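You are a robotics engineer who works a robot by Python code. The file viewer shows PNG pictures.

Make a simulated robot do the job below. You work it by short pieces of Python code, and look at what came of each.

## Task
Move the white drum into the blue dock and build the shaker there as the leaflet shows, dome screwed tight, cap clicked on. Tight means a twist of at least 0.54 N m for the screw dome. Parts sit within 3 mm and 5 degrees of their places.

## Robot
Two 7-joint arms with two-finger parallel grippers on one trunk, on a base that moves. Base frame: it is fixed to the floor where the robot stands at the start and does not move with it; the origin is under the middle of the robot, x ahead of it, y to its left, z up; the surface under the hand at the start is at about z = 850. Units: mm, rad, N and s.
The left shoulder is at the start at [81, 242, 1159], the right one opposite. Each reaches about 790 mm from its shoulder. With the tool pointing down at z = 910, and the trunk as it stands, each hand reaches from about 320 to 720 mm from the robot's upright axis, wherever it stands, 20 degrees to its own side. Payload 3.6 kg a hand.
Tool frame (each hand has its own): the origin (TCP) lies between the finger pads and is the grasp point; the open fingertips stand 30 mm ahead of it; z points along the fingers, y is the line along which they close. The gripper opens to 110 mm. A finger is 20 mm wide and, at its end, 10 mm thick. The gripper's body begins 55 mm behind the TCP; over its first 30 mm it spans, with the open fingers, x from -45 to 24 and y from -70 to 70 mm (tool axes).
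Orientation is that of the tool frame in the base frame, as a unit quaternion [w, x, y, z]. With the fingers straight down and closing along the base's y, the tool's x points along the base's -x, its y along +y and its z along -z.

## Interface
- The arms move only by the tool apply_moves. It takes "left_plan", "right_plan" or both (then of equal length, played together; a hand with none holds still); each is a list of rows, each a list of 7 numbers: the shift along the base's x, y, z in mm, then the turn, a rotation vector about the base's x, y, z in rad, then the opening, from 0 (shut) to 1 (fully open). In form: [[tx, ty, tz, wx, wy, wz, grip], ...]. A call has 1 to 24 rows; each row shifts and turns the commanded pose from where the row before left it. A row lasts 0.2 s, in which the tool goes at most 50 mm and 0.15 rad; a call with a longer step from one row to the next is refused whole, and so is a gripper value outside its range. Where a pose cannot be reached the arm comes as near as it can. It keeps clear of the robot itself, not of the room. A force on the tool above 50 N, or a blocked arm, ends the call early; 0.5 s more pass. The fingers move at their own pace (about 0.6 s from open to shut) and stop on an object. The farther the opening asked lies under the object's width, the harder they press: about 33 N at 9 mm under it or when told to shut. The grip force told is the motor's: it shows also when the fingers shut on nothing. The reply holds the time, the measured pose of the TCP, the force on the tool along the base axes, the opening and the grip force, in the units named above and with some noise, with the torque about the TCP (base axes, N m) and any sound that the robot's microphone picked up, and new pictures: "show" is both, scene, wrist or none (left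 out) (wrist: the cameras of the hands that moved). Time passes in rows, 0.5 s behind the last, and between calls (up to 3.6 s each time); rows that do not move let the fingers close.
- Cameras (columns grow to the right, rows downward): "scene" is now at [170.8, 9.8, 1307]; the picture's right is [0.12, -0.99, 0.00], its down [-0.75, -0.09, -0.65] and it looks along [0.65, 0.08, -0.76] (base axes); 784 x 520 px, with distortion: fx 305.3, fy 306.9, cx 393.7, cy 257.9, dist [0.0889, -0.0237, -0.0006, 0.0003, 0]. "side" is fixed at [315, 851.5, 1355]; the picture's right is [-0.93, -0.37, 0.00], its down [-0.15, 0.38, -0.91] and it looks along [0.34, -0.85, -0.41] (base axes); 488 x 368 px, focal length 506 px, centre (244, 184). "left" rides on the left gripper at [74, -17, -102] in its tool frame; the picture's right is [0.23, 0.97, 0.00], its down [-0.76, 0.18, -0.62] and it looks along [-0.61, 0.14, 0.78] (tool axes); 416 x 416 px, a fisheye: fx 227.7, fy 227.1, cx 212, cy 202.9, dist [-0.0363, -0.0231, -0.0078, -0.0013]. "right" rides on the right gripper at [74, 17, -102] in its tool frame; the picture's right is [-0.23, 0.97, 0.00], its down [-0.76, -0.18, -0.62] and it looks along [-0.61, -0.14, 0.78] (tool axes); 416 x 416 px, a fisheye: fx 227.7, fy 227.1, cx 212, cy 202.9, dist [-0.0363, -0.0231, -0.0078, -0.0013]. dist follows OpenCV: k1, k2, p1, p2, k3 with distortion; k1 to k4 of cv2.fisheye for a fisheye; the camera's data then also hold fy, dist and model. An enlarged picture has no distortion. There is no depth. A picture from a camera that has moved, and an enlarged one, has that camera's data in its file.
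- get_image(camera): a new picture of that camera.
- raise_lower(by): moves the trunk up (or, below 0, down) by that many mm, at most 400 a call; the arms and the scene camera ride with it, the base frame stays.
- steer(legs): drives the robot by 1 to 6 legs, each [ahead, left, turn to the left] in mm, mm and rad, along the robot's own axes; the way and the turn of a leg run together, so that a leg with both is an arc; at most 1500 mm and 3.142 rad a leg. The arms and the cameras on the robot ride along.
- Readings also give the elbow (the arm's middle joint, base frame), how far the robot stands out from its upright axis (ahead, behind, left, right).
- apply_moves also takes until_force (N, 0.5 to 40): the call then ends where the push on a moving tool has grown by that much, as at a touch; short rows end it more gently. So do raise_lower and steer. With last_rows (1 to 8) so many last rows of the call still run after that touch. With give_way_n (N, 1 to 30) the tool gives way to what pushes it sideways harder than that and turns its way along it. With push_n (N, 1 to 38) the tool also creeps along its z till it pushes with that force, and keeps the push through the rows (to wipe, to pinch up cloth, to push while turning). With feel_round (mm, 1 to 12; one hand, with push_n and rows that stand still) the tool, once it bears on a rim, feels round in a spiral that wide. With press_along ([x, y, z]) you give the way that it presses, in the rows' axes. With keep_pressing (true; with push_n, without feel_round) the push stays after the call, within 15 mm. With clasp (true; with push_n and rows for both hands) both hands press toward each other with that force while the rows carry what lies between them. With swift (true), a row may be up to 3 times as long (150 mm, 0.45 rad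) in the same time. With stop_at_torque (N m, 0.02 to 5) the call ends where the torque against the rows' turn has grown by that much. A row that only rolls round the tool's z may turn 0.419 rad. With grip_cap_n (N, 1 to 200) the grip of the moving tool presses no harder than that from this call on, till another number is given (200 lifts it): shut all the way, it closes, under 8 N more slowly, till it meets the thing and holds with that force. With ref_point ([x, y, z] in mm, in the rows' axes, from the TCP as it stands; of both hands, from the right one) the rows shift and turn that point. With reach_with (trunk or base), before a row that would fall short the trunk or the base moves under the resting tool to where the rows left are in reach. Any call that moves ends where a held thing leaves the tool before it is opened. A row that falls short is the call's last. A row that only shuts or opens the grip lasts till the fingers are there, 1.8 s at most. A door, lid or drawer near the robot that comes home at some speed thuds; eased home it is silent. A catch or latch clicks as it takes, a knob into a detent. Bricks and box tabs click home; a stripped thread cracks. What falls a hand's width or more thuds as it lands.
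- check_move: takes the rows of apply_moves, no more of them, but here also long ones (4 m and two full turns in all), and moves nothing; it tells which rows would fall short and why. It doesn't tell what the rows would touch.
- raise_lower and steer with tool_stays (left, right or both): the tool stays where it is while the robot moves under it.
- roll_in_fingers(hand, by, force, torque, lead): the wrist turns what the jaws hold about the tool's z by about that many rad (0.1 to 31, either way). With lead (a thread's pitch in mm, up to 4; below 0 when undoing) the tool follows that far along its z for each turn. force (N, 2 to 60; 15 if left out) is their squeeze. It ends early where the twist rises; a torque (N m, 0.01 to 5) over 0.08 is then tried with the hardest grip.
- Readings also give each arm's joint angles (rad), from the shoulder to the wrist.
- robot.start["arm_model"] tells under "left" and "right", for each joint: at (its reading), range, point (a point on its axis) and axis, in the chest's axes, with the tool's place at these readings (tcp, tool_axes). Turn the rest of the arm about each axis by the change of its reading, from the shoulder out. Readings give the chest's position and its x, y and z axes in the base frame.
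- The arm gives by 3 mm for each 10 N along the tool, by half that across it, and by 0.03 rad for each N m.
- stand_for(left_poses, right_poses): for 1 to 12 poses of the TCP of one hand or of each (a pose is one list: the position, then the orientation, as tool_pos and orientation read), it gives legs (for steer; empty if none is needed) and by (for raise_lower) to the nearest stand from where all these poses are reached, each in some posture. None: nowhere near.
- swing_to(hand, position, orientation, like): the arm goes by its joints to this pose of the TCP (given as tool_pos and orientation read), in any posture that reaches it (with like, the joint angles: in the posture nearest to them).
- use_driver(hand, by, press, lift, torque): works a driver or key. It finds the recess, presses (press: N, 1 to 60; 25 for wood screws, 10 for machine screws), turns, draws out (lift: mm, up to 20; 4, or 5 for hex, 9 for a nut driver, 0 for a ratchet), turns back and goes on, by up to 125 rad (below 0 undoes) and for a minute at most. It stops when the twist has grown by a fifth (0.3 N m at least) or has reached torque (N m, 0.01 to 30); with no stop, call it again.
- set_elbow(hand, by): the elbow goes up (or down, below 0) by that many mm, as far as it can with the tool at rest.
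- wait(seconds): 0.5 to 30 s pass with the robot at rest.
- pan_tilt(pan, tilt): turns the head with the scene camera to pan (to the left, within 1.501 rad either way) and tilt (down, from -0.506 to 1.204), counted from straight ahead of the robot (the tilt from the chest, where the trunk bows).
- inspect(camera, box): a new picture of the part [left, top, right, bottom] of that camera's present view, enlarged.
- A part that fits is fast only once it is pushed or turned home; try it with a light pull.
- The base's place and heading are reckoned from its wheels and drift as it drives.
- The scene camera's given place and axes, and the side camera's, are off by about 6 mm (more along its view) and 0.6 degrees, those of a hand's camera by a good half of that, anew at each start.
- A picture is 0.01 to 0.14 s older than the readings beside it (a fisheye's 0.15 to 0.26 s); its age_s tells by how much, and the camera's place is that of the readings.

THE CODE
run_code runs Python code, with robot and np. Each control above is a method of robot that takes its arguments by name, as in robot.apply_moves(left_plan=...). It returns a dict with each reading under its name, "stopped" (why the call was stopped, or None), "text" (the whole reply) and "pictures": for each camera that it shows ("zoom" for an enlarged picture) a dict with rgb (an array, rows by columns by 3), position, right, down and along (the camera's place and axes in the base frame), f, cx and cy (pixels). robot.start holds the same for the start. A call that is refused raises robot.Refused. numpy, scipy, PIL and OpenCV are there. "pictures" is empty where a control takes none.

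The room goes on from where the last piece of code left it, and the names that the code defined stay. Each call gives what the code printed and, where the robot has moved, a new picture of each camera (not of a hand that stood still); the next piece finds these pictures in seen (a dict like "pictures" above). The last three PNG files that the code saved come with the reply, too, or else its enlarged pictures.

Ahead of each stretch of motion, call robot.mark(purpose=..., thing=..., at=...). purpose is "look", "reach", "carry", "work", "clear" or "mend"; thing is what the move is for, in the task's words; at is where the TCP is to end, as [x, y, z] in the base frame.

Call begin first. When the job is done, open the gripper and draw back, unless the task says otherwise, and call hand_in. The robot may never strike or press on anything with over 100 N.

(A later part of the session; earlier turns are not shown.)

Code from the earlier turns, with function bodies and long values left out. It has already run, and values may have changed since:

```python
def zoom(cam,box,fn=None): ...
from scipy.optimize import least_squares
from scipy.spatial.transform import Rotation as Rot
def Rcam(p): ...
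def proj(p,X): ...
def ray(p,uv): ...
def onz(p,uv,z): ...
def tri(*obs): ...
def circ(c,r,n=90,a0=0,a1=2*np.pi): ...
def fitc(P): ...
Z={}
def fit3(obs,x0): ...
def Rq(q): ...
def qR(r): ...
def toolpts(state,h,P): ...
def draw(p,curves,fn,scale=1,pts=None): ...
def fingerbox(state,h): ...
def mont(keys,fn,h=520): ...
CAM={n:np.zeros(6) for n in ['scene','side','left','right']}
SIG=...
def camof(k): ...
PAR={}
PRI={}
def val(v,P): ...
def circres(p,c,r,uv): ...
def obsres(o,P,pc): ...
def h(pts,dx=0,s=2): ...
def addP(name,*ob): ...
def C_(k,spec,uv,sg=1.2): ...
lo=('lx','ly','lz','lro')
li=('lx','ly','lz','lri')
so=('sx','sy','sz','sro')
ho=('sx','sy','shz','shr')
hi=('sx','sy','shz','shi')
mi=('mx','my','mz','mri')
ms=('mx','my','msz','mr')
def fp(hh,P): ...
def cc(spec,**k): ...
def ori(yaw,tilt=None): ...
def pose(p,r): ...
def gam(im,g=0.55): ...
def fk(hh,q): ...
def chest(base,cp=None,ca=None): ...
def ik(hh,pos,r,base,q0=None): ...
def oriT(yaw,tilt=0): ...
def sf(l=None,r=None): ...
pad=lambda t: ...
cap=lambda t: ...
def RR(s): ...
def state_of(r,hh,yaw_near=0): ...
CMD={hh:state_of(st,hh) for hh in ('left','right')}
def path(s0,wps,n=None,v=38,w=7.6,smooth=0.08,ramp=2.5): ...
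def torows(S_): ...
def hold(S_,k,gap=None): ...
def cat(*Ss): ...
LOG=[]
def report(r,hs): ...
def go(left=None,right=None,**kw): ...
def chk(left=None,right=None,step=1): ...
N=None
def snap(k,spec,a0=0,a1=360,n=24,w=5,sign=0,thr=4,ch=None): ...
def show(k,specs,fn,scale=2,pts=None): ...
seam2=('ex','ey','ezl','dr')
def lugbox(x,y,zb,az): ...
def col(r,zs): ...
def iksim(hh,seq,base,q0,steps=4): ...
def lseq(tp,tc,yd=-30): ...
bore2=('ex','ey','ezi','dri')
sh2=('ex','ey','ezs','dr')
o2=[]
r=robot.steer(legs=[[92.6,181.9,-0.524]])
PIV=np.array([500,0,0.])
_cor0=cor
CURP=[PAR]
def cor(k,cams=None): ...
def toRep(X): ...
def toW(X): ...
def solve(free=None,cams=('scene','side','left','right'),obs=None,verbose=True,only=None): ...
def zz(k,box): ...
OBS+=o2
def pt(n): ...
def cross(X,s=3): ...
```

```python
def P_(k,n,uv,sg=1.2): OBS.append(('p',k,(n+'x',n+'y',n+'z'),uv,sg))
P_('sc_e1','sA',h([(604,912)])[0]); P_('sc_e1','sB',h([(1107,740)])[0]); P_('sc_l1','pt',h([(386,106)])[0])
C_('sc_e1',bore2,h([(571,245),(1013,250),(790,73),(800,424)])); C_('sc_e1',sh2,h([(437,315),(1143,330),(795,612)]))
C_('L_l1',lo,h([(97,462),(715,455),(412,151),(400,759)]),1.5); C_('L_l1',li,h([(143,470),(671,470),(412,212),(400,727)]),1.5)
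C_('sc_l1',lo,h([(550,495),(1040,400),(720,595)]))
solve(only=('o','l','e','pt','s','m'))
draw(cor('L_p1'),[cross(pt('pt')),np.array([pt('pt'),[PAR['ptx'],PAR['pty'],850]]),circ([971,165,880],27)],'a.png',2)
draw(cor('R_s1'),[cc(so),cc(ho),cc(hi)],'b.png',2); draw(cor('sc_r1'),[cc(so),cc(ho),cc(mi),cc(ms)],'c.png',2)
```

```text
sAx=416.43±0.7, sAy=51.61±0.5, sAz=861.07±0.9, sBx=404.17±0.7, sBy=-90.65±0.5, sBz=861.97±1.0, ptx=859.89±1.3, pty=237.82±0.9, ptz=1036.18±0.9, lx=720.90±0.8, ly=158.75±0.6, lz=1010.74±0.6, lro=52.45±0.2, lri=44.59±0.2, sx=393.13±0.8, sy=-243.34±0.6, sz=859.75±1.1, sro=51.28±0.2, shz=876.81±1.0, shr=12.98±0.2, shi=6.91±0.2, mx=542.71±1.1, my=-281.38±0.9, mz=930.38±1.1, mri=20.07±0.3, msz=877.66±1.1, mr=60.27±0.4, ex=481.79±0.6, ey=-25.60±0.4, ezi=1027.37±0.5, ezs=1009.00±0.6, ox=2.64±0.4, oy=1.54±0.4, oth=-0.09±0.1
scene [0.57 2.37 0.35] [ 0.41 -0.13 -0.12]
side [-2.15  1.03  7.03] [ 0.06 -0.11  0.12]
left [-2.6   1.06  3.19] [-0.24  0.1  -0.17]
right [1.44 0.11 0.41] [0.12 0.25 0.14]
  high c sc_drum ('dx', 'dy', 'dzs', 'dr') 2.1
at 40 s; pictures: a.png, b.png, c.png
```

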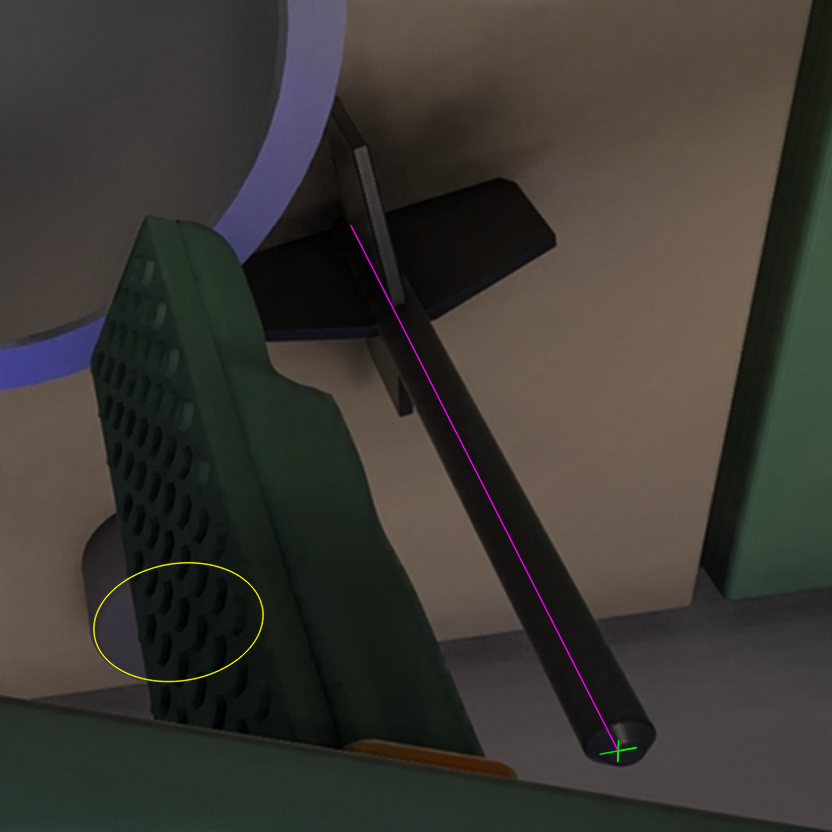

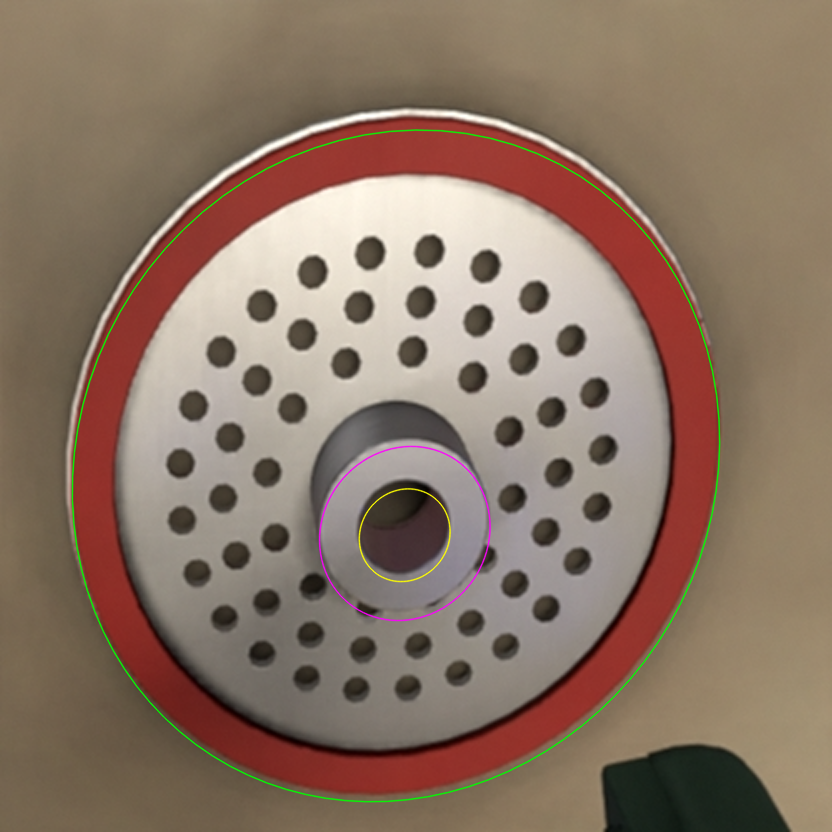

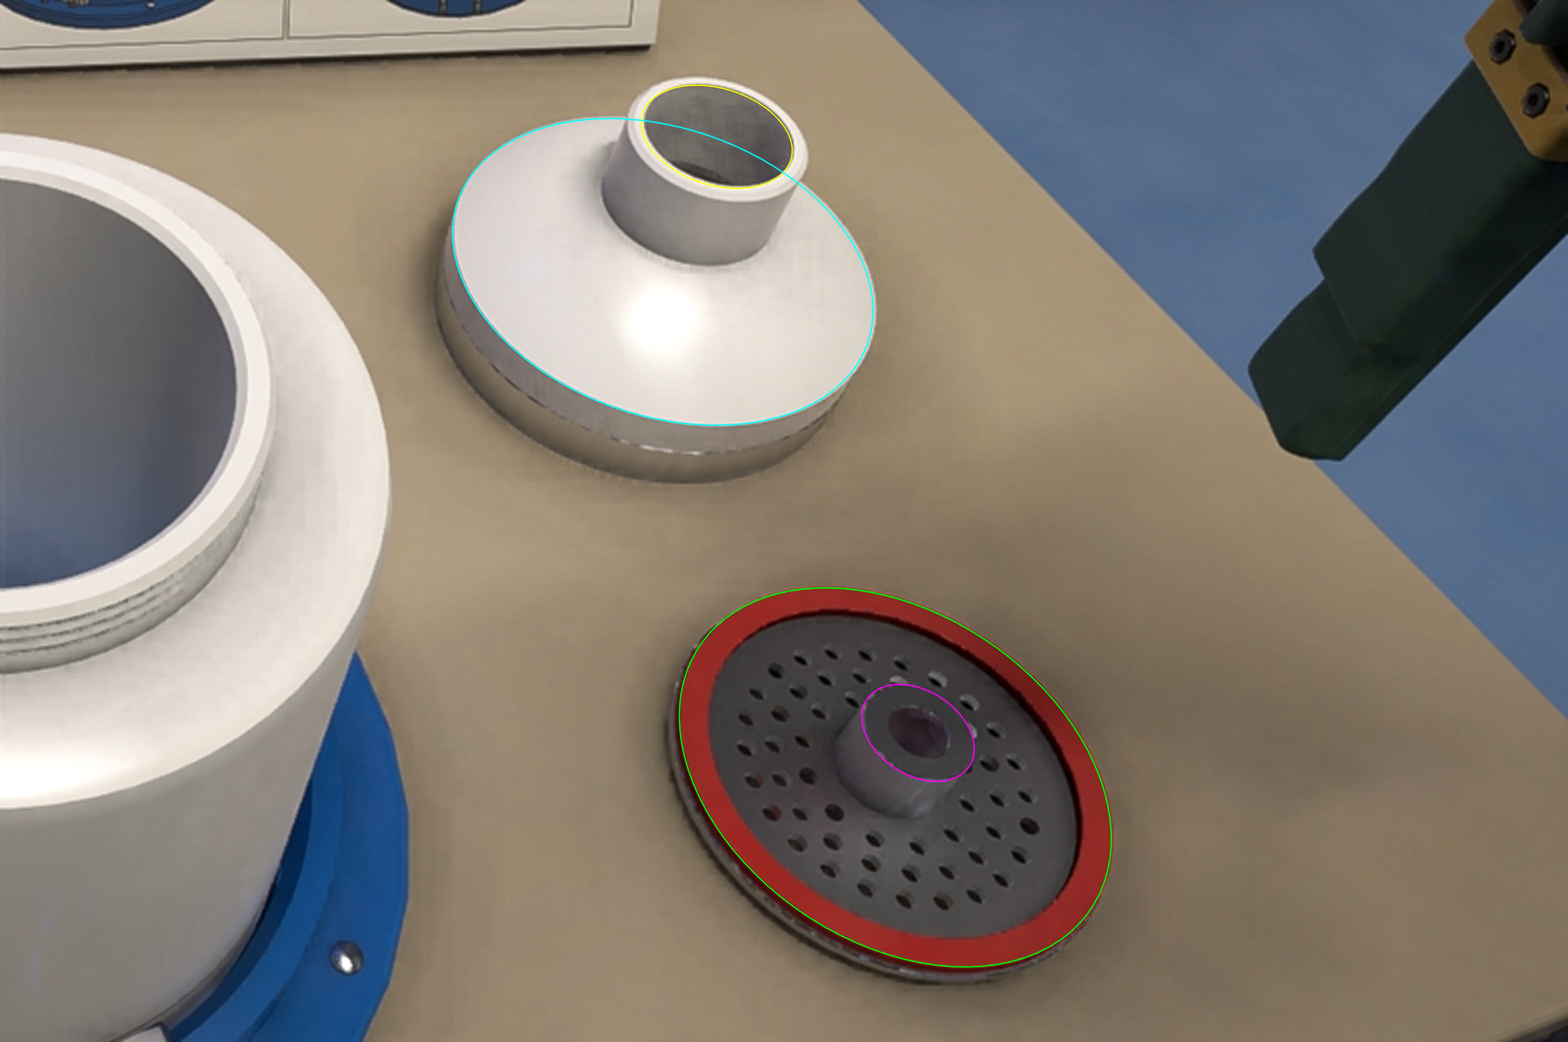

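```python
r=LOG[-1]
for hh,g in (('left',40),('right',70)):
    CMD[hh]=state_of(r,hh,0); CMD[hh][6]=g
print(CMD)
LN=toRep([PAR['lx'],PAR['ly']])[:2]; DK=toRep([PAR['ex'],PAR['ey']])[:2]; print(LN,DK)
A=path(CMD['left'],[[*LN,1060,-30,0,0,36],[*LN,985,-30,0,0,36]],n=6)
for yd in (-30,-60):
    C=path(A[-1],[[N,N,1030,N,N,N,N],[590,60,1176,-40,0,0,N],[*DK,1176,yd,0,0,N],[*DK,1005,N,N,N,N]],smooth=.03)
    chk(cat(A,C))
```

```text
{'left': array([ 718.3 ,  155.5 , 1087.3 ,  -30.27,    0.28,   -0.16,   40.  ]), 'right': array([ 352.1 , -261.2 , 1070.1 ,  -30.02,   -0.  ,    0.  ,   70.  ])}
[718.01 157.57] [479.19 -27.18]
every row is in reach
every row is in reach
at 40 s; pictures: scene, side
```

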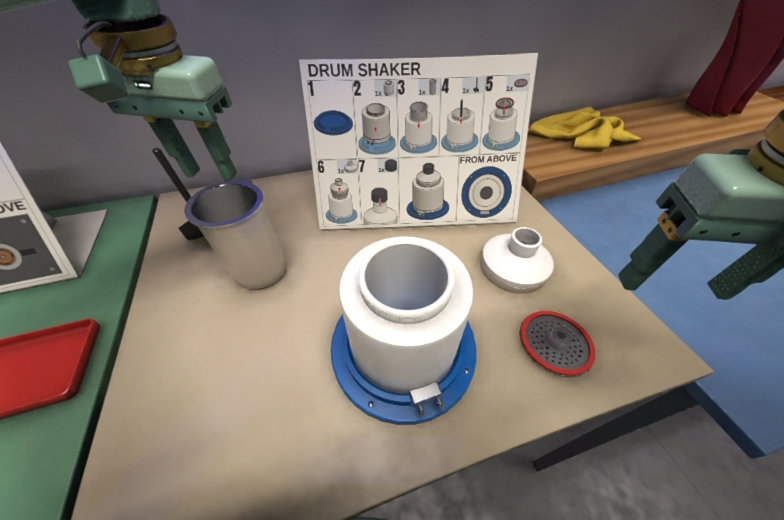

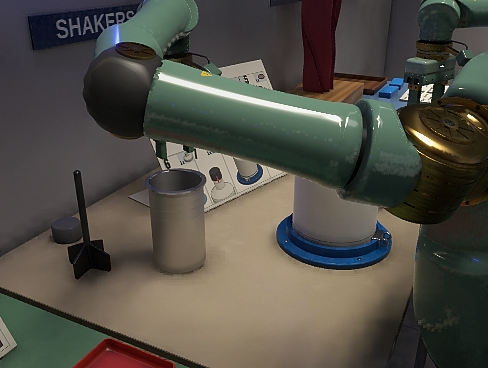

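```python
robot.mark(purpose="reach",thing="liner (steel cup)",at=[718,157.6,986])
A=path(CMD['left'],[[*LN,1060,-30,0,0,40],[*LN,985,-30,0,0,40]],n=7)
A=hold(A,2); r=go(A)
m=state_of(r,'left',-30)
print(m[:2]-LN)
if np.linalg.norm(m[:2]-LN)<1.5:
    S_=hold(np.array([CMD['left']]),1,50); S_=hold(S_,1,58); S_=hold(S_,3,67); r=go(S_)
```

```text
left meas [717.6  158.7  983.4  -30.13   0.03  -0.11  40.4 ] err [-0.41  1.13 -1.6  -0.13  0.03 -0.11]
   F [-0.1, -0.1, 0.2] T [0.02, 0.02, -0.04] grip 0.0 q [1.885, 0.984, -1.705, 1.78, 2.238, -1.864, 1.381] elbow [617.1, 429.5, 1179.7]
stopped None | t 41.9 | base [133.9, 149.5, -0.524] chest [187.8, 117.1, 1160.9]
EXTRA ["left joints allow a turn about the tool's z of: [4.887, -1.745]"]
[-0.41  1.13]
left meas [718.2  157.7  983.   -30.13  -0.05  -0.25  57.5 ] err [ 0.19  0.13 -2.   -0.13 -0.05 -0.25]
   F [-0.1, 0.2, -1.7] T [-0.03, -0.03, 0.0] grip 0.1 q [1.883, 0.986, -1.703, 1.78, 2.239, -1.864, 1.377] elbow [616.8, 429.3, 1180.9]
stopped None | t 48.3 | base [133.9, 149.5, -0.524] chest [188.0, 117.2, 1160.9]
EXTRA ["left joints allow a turn about the tool's z of: [4.887, -1.745]"]
at 49 s; pictures: scene, left, side
```

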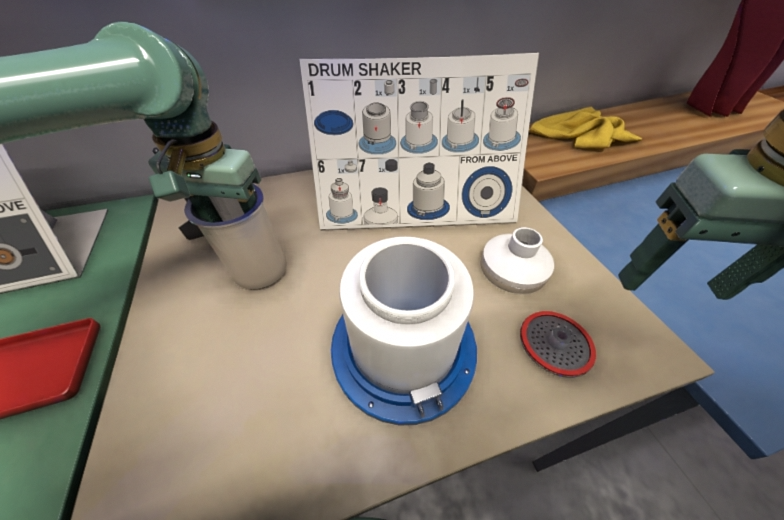

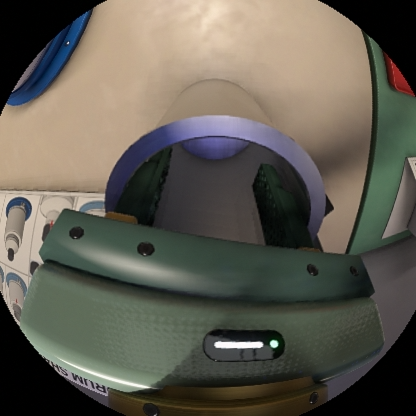

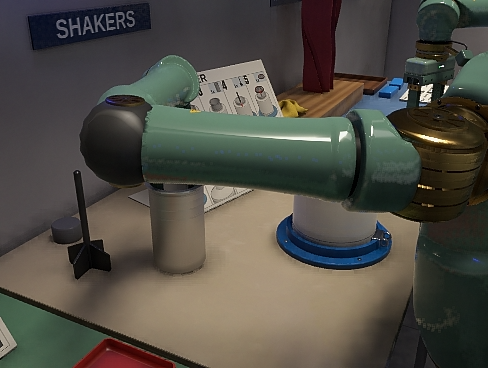

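```python
robot.mark(purpose="carry",thing="liner (steel cup)",at=[479,-27,1003])
C=path(CMD['left'],[[N,N,1040,N,N,N,N],[610,75,1182,-36,0,0,N],[*DK,1176,-45,0,0,N]],n=17,smooth=.05)
print(np.c_[C[:,:4],np.linalg.norm(C[:,:2]-DK,axis=1)])
r=go(hold(C,2))
```

```text
[[ 718.01  157.57  985.    -30.    301.93]
 [ 717.98  157.54  990.8   -30.    301.89]
 [ 717.69  157.32 1007.98  -30.02  301.53]
 [ 714.55  154.93 1033.79  -30.19  297.58]
 [ 703.94  146.82 1057.23  -30.78  284.23]
 [ 688.79  135.23 1078.38  -31.62  265.16]
 [ 672.98  123.15 1099.19  -32.5   245.26]
 [ 657.16  111.05 1120.    -33.38  225.34]
 [ 641.33   98.95 1140.79  -34.26  205.41]
 [ 625.3    86.69 1160.97  -35.16  185.24]
 [ 607.63   73.07 1175.88  -36.22  162.93]
 [ 586.68   56.77 1180.37  -37.61  136.38]
 [ 564.17   39.2  1179.89  -39.15  107.82]
 [ 541.48   21.48 1178.86  -40.71   79.04]
 [ 518.8     3.76 1177.82  -42.28   50.25]
 [ 497.26  -13.06 1176.83  -43.76   22.93]
 [ 483.69  -23.66 1176.21  -44.69    5.71]
 [ 479.19  -27.18 1176.    -45.      0.  ]]
left meas [ 479.9   -27.   1173.5   -44.77   -0.45    0.19   57.5 ] err [ 0.71  0.18 -2.5   0.23 -0.45  0.19]
   F [-0.2, -1.2, -2.5] T [0.02, 0.02, -0.04] grip 0.1 q [2.388, 0.293, -1.628, 1.751, 2.841, -1.953, 1.826] elbow [568.4, 248.1, 1343.1]
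stopped None | t 53.7 | base [133.9, 149.5, -0.524] chest [187.9, 116.9, 1160.6]
EXTRA ["left joints allow a turn about the tool's z of: [5.061, -1.222]"]
at 54 s; pictures: scene, left, side
```

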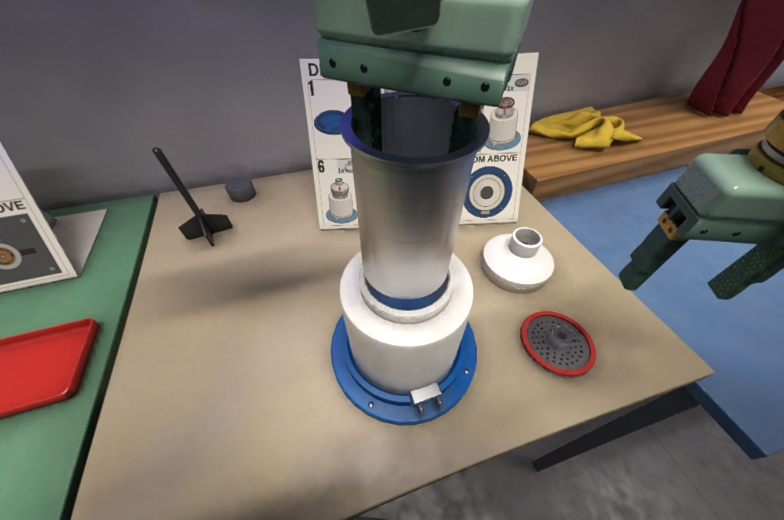

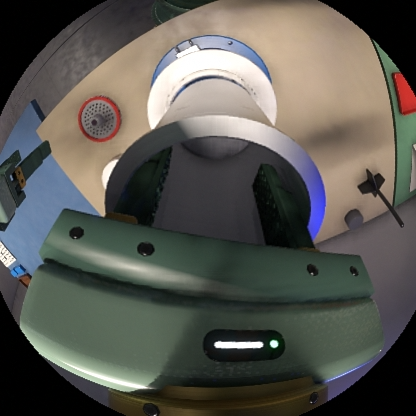

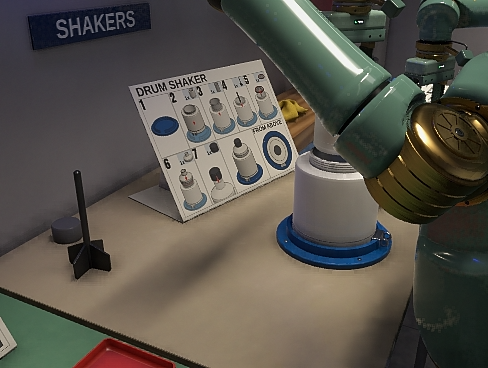

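```python
zz('sc_l2',[345,225,470,330]); zz('sd_l2',[295,110,365,185]); zz('L_l2',[155,45,275,135]); zz('R_l2',[350,110,416,260]); zz('sc_pc',[140,135,270,255]); zz('L_pc',[335,160,410,240])
m=state_of(r,'left',-45); Tt=RR(m)
def held(r_,dz,m=m): 
    c=circ([0,0,dz],r_); return np.array([toW(x) for x in RR(m).apply(c)+m[:3]])
cs=[cc(bore2),held(45.7,129),held(45.7,100),held(42,133)]
draw(cor('sc_l2'),cs,'a.png',2); draw(cor('sd_l2'),cs,'b.png',2); draw(cor('L_l2'),cs,'c.png',2)
```

```text
at 59 s; pictures: a.png, b.png, c.png
```

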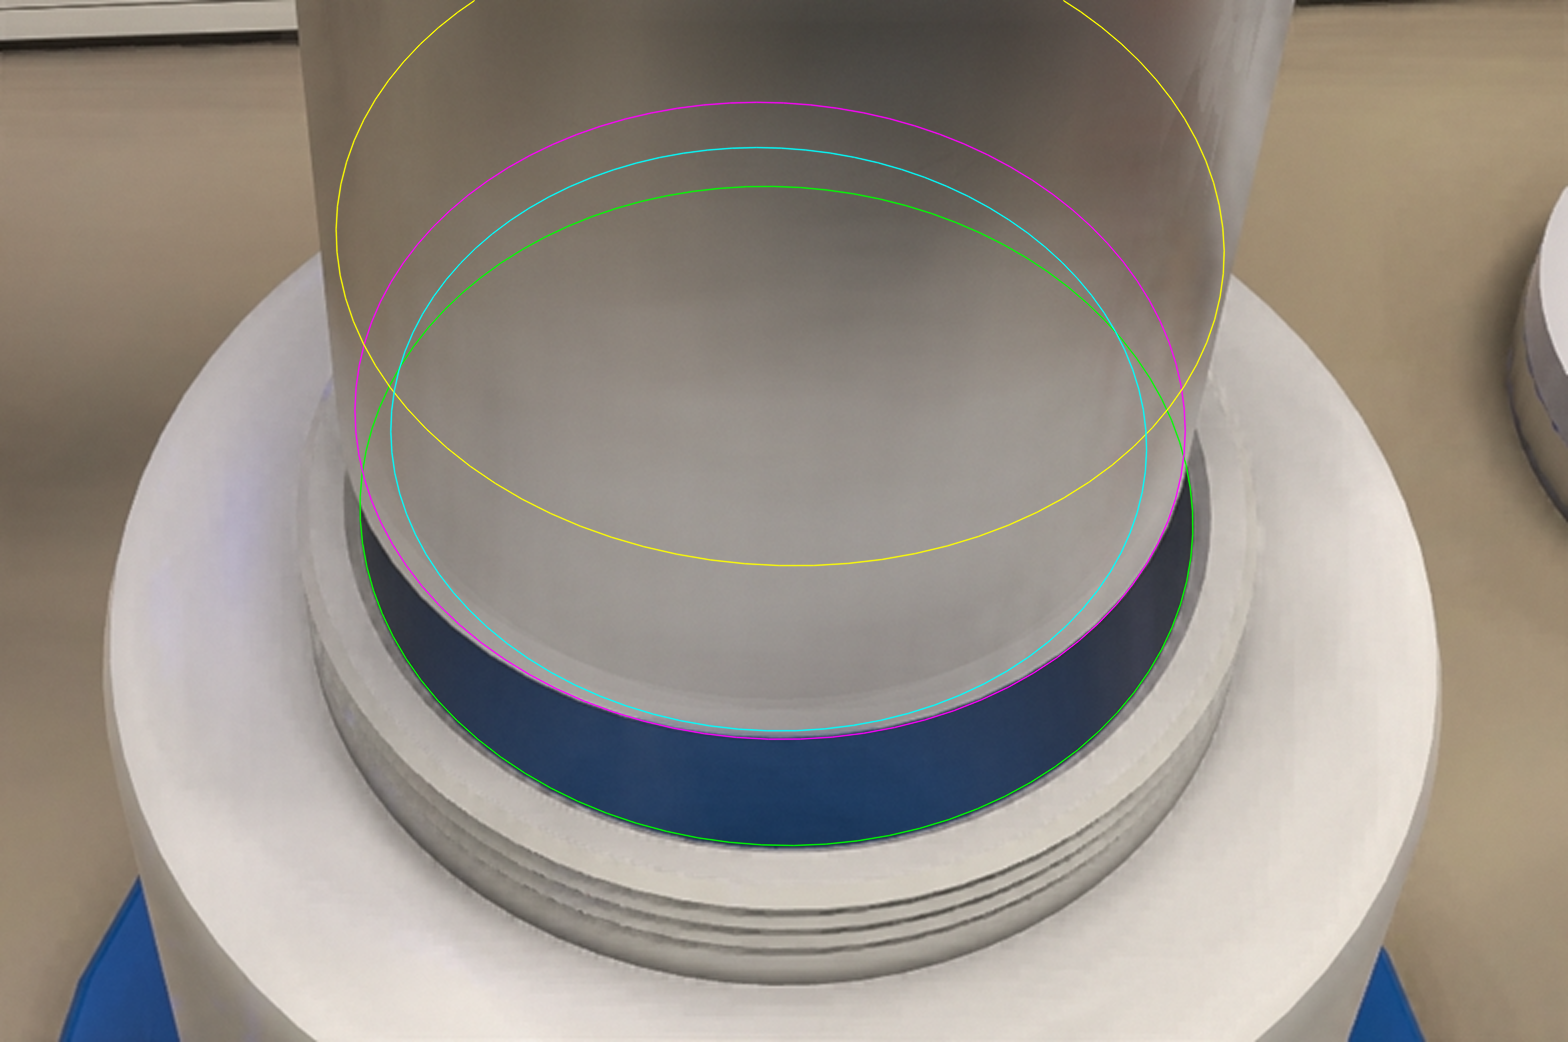

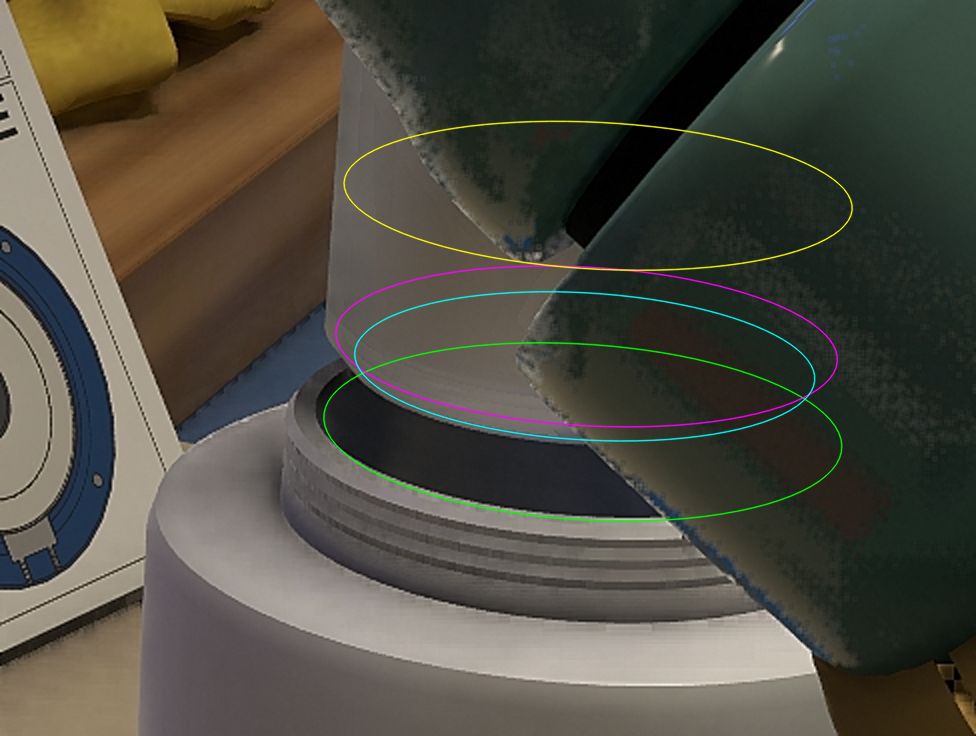

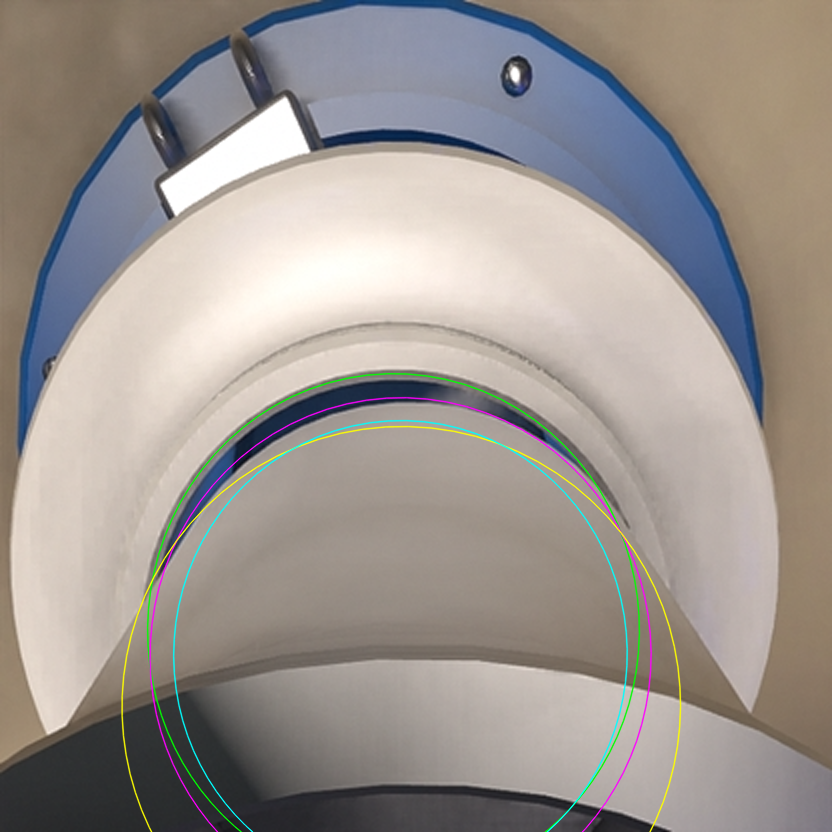

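```python
s=CMD['left']
C=path(s,[[s[0]-1.2,s[1]-.9,1168,N,0.3,-0.1,N],[N,N,1002,N,N,N,N]],n=22,ramp=1.5,smooth=.01)
r=go(hold(C,2),until_force=12)
```

```text
left meas [ 479.3   -27.7  1005.2   -44.77    0.07   -0.47   57.5 ] err [ 1.31  0.38  3.2   0.23 -0.23 -0.37]
   F [-1.5, 2.1, 0.6] T [-0.12, -0.07, -0.03] grip 0.0 q [2.042, 0.305, -1.742, 1.986, 2.3, -1.653, 1.873] elbow [613.6, 226.5, 1240.6]
stopped stopped in row 23 (left hand): the force on the tool changed by as much as was asked; the commanded pose now lies on the row's line, as far along as the tool got | t 68.5 | base [133.9, 149.5, -0.524] chest [188.3, 116.1, 1159.3]
EXTRA ["left joints allow a turn about the tool's z of: [5.585, -1.92]", "stopped in row 23 (left hand): the force on the tool changed by as much as was asked; the commanded pose now lies on the row's line, as far along as the tool got"]
at 69 s; pictures: scene, left, side
```

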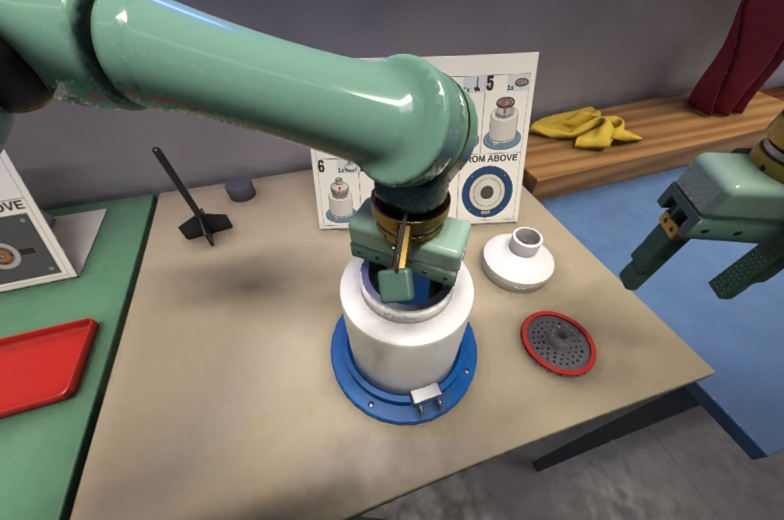

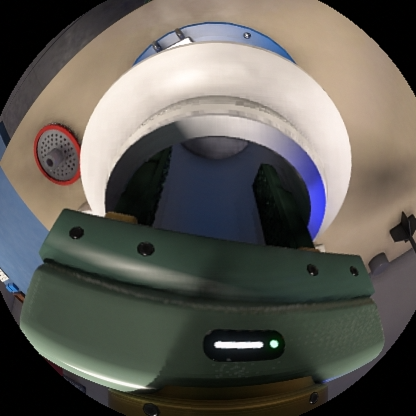

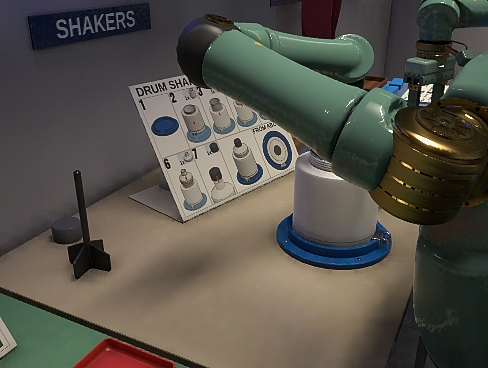

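```python
zz('sd_p',[40,160,125,290])
p0=pt('pt'); ax=np.array([p0,[p0[0],p0[1],850]])
cs=[ax,circ([p0[0],p0[1],852],41),circ([p0[0],p0[1],1031],6),circ([971,165,880],27.5),circ([971,165,850],27.5)]
for k,fn,s_ in (('sc_pc','a.png',2),('L_pc','b.png',2.5),('sd_p','c.png',3)):
    q=cor(k); q['rgb']=gam(q['rgb'],.7); draw(q,cs,fn,s_)
```

```text
at 71 s; pictures: a.png, b.png, c.png
```

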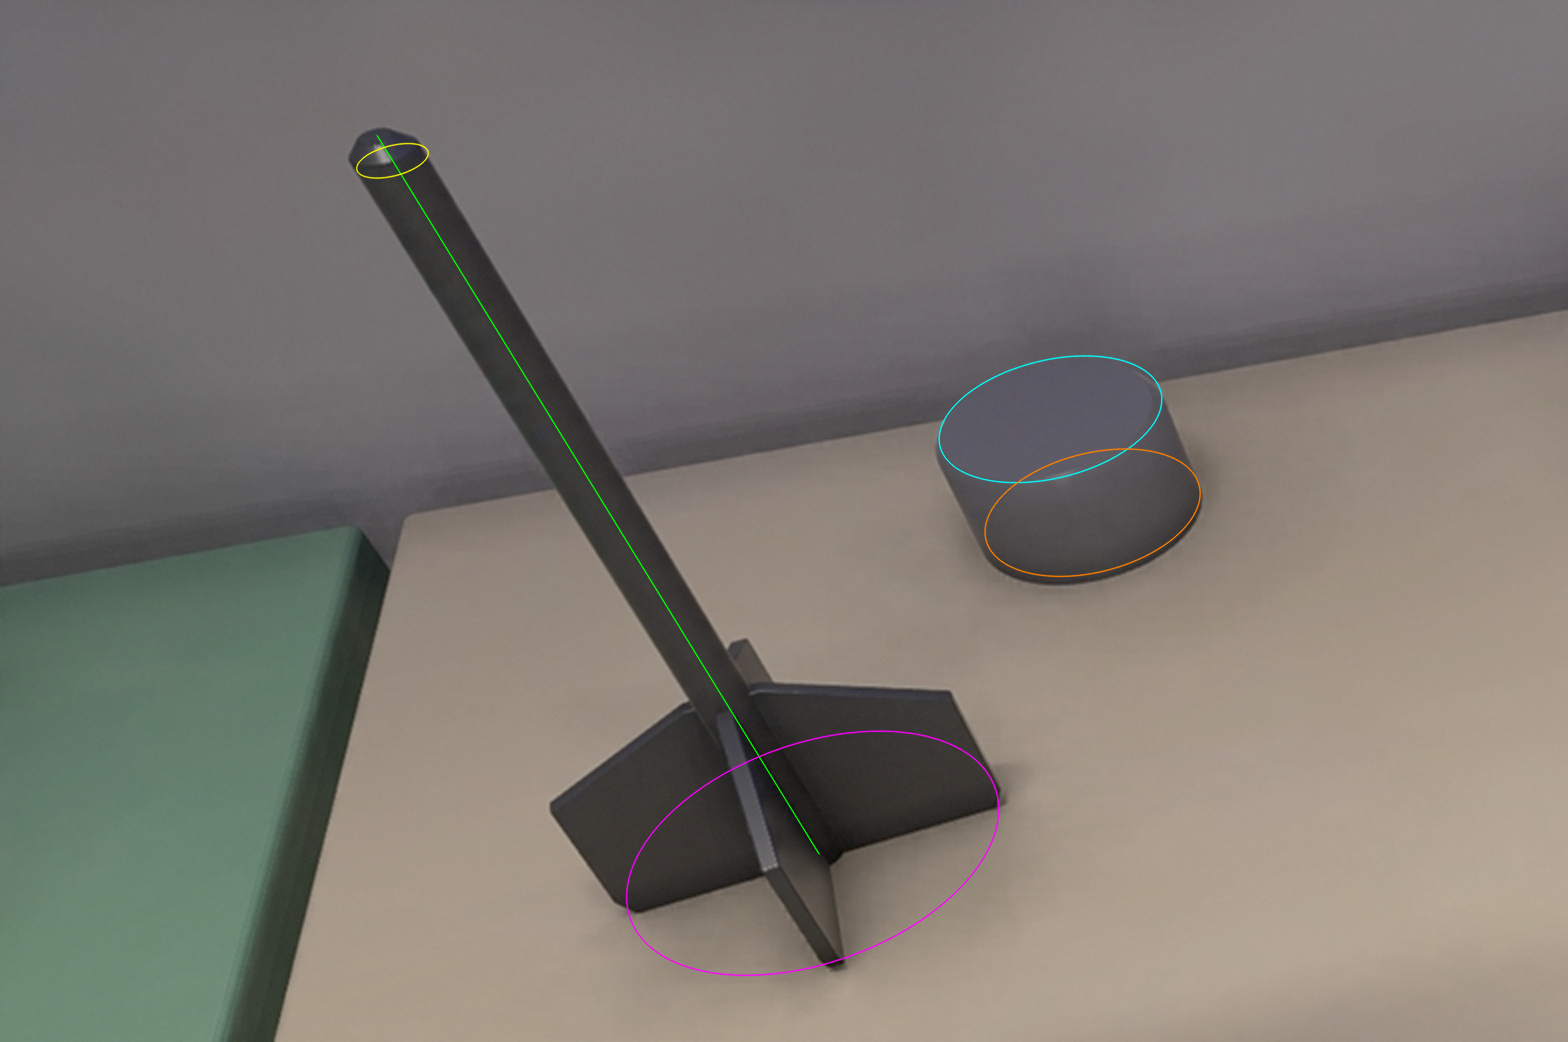

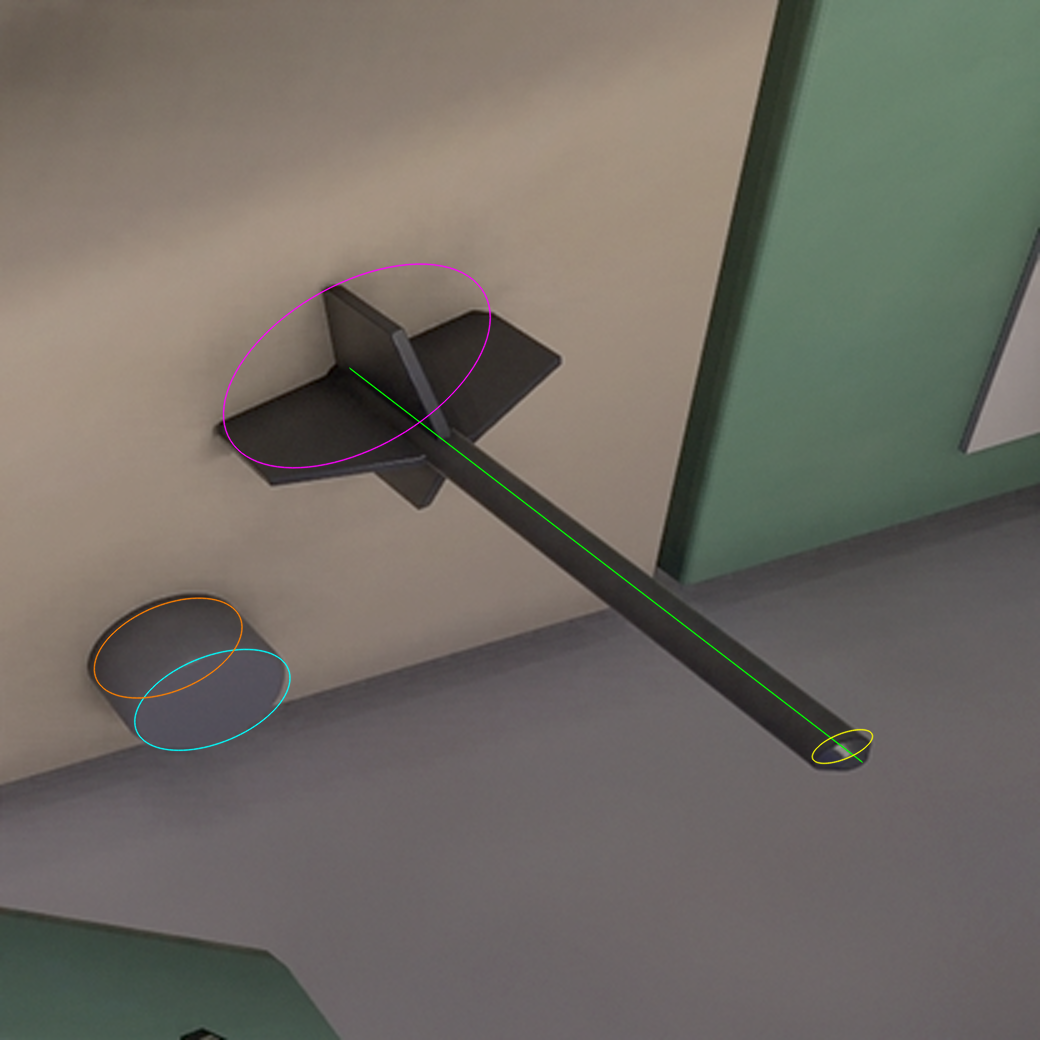

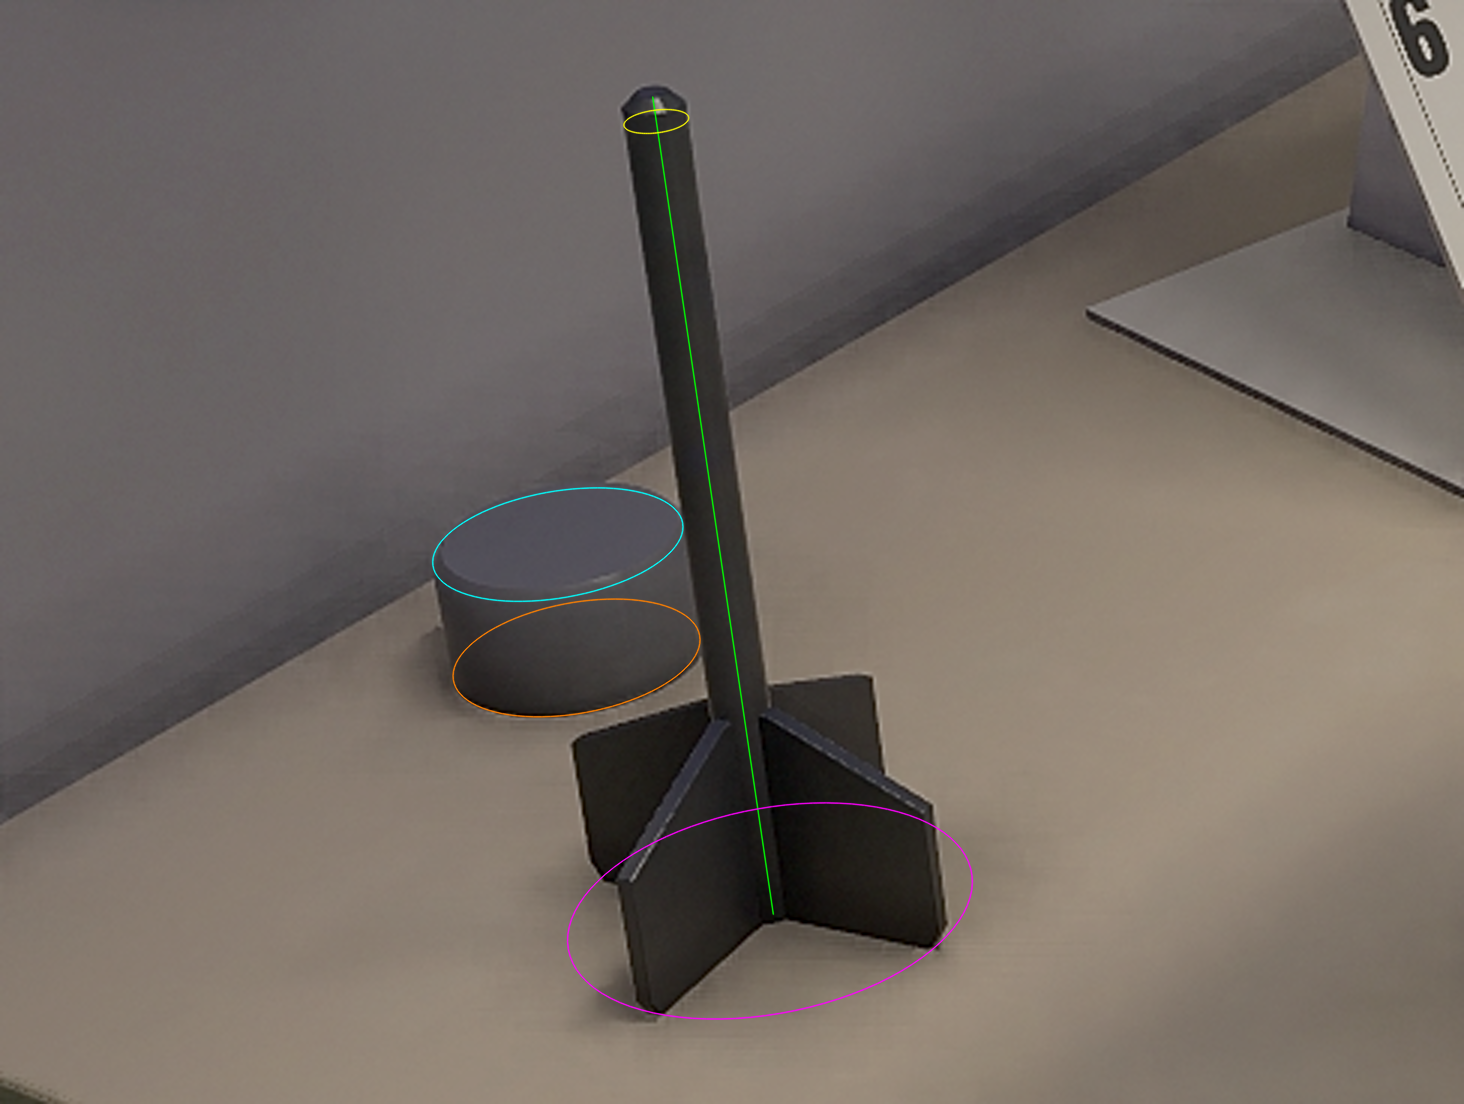

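```python
P_('L_p1','pt',h([(622,755)])[0],1.5); P_('sc_pc','pt',h([(378,134)])[0],1.5); P_('sd_p','pt',h([(653,93)],0,3)[0],1.5)
solve(['ptx','pty','ptz'],cams=(),verbose=False); print(pt('pt'))
PD=toRep(pt('pt'))[:2]; print(PD)
CMD['left'][2]=1005.2
s=CMD['left'].copy()
a=np.array([s,s,s]); a[1:,6]=[46,40]
b=path(a[-1],[[N,N,1095,N,N,N,N],[PD[0]-25,PD[1]-5,1100,-15,15,0,N],[PD[0]-6,PD[1]+1.5,1055,-15,15,0,N],[*PD,1008,-15,15,0,N]],n=20,smooth=.035)
print(b[:,:5])
C=path(b[-1],[[N,N,1050,N,N,N,N],[600,60,1208,-42,N,N,N],[*DK,1203,-50,N,N,N],[*DK,1030,N,N,N,N]],smooth=.03)
chk(cat(a,b)); chk(cat(a,b,C))
```

```text
[ 860.    237.83 1036.37]
[856.98 236.87]
[[ 477.99  -28.08 1005.2   -45.      0.3 ]
 [ 477.99  -28.08 1012.42  -45.      0.3 ]
 [ 478.01  -28.07 1033.93  -45.      0.3 ]
 [ 478.91  -27.4  1066.82  -44.92    0.34]
 [ 489.09  -19.93 1090.09  -44.06    0.76]
 [ 513.96   -1.67 1095.34  -41.95    1.79]
 [ 542.64   19.39 1095.91  -39.52    2.98]
 [ 571.45   40.55 1096.32  -37.08    4.18]
 [ 600.27   61.72 1096.73  -34.64    5.38]
 [ 629.09   82.88 1097.13  -32.19    6.57]
 [ 657.9   104.04 1097.54  -29.75    7.77]
 [ 686.72  125.2  1097.95  -27.31    8.97]
 [ 715.54  146.36 1098.36  -24.87   10.16]
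 [ 744.35  167.52 1098.76  -22.43   11.36]
 [ 773.17  188.68 1099.17  -19.98   12.56]
 [ 801.82  209.66 1099.21  -17.57   13.74]
 [ 827.41  227.3  1092.56  -15.65   14.68]
 [ 844.14  235.61 1067.92  -15.04   14.98]
 [ 852.77  237.38 1036.03  -15.     15.  ]
 [ 856.02  237.05 1015.    -15.     15.  ]
 [ 856.98  236.87 1008.    -15.     15.  ]]
every row is in reach
every row is in reach
at 74 s; pictures: scene, side
```

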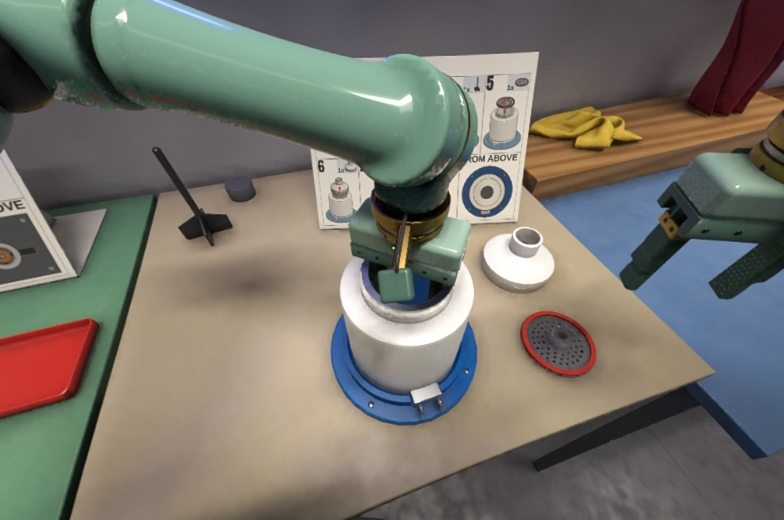

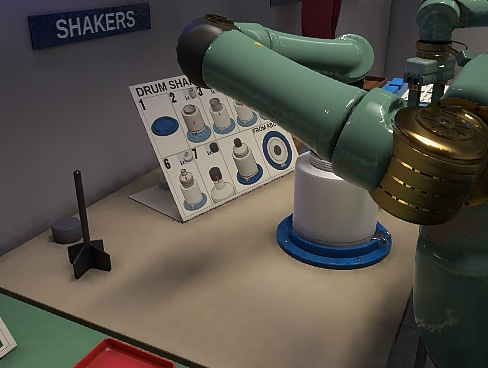

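```python
robot.mark(purpose="reach",thing="paddle",at=[857,237,1008])
r=go(hold(cat(hold(a,1),b),1))
zz('L_p2',[150,110,300,260]); zz('sc_e2',[345,228,470,335])
m=state_of(r,'left',-15)
p0=pt('pt'); ax=np.array([p0,[p0[0],p0[1],850]])
def fingerW(r,hh): return [np.array([toW(x) for x in c]) for c in fingerbox(r,hh)]
q=cor('L_p2'); q['rgb']=gam(q['rgb'],.7); draw(q,[ax]+fingerW(r,'left'),'a.png',2)
PAR.update(fx=PAR['ex'],fy=PAR['ey'],fz=1032.5)
fo=('fx','fy','fz','lro'); fi=('fx','fy','fz','lri'); show('sc_e2',[fo,fi,sh2],'b.png',1.5)
```

```text
left meas [ 858.    237.2  1006.5   -14.86   14.82   -0.74   40.2 ] err [ 1.02  0.33 -1.5   0.14 -0.18 -0.74]
   F [0.1, -0.2, 0.5] T [0.01, 0.02, -0.04] grip 0.0 q [1.892, 1.073, -1.681, 1.429, 1.995, -1.656, 1.124] elbow [604.6, 454.1, 1179.9]
stopped None | t 79.9 | base [133.9, 149.5, -0.524] chest [188.2, 115.7, 1161.1]
EXTRA ["left joints allow a turn about the tool's z of: [4.189, -1.92]"]
at 80 s; pictures: scene, left, side, a.png, b.png
```

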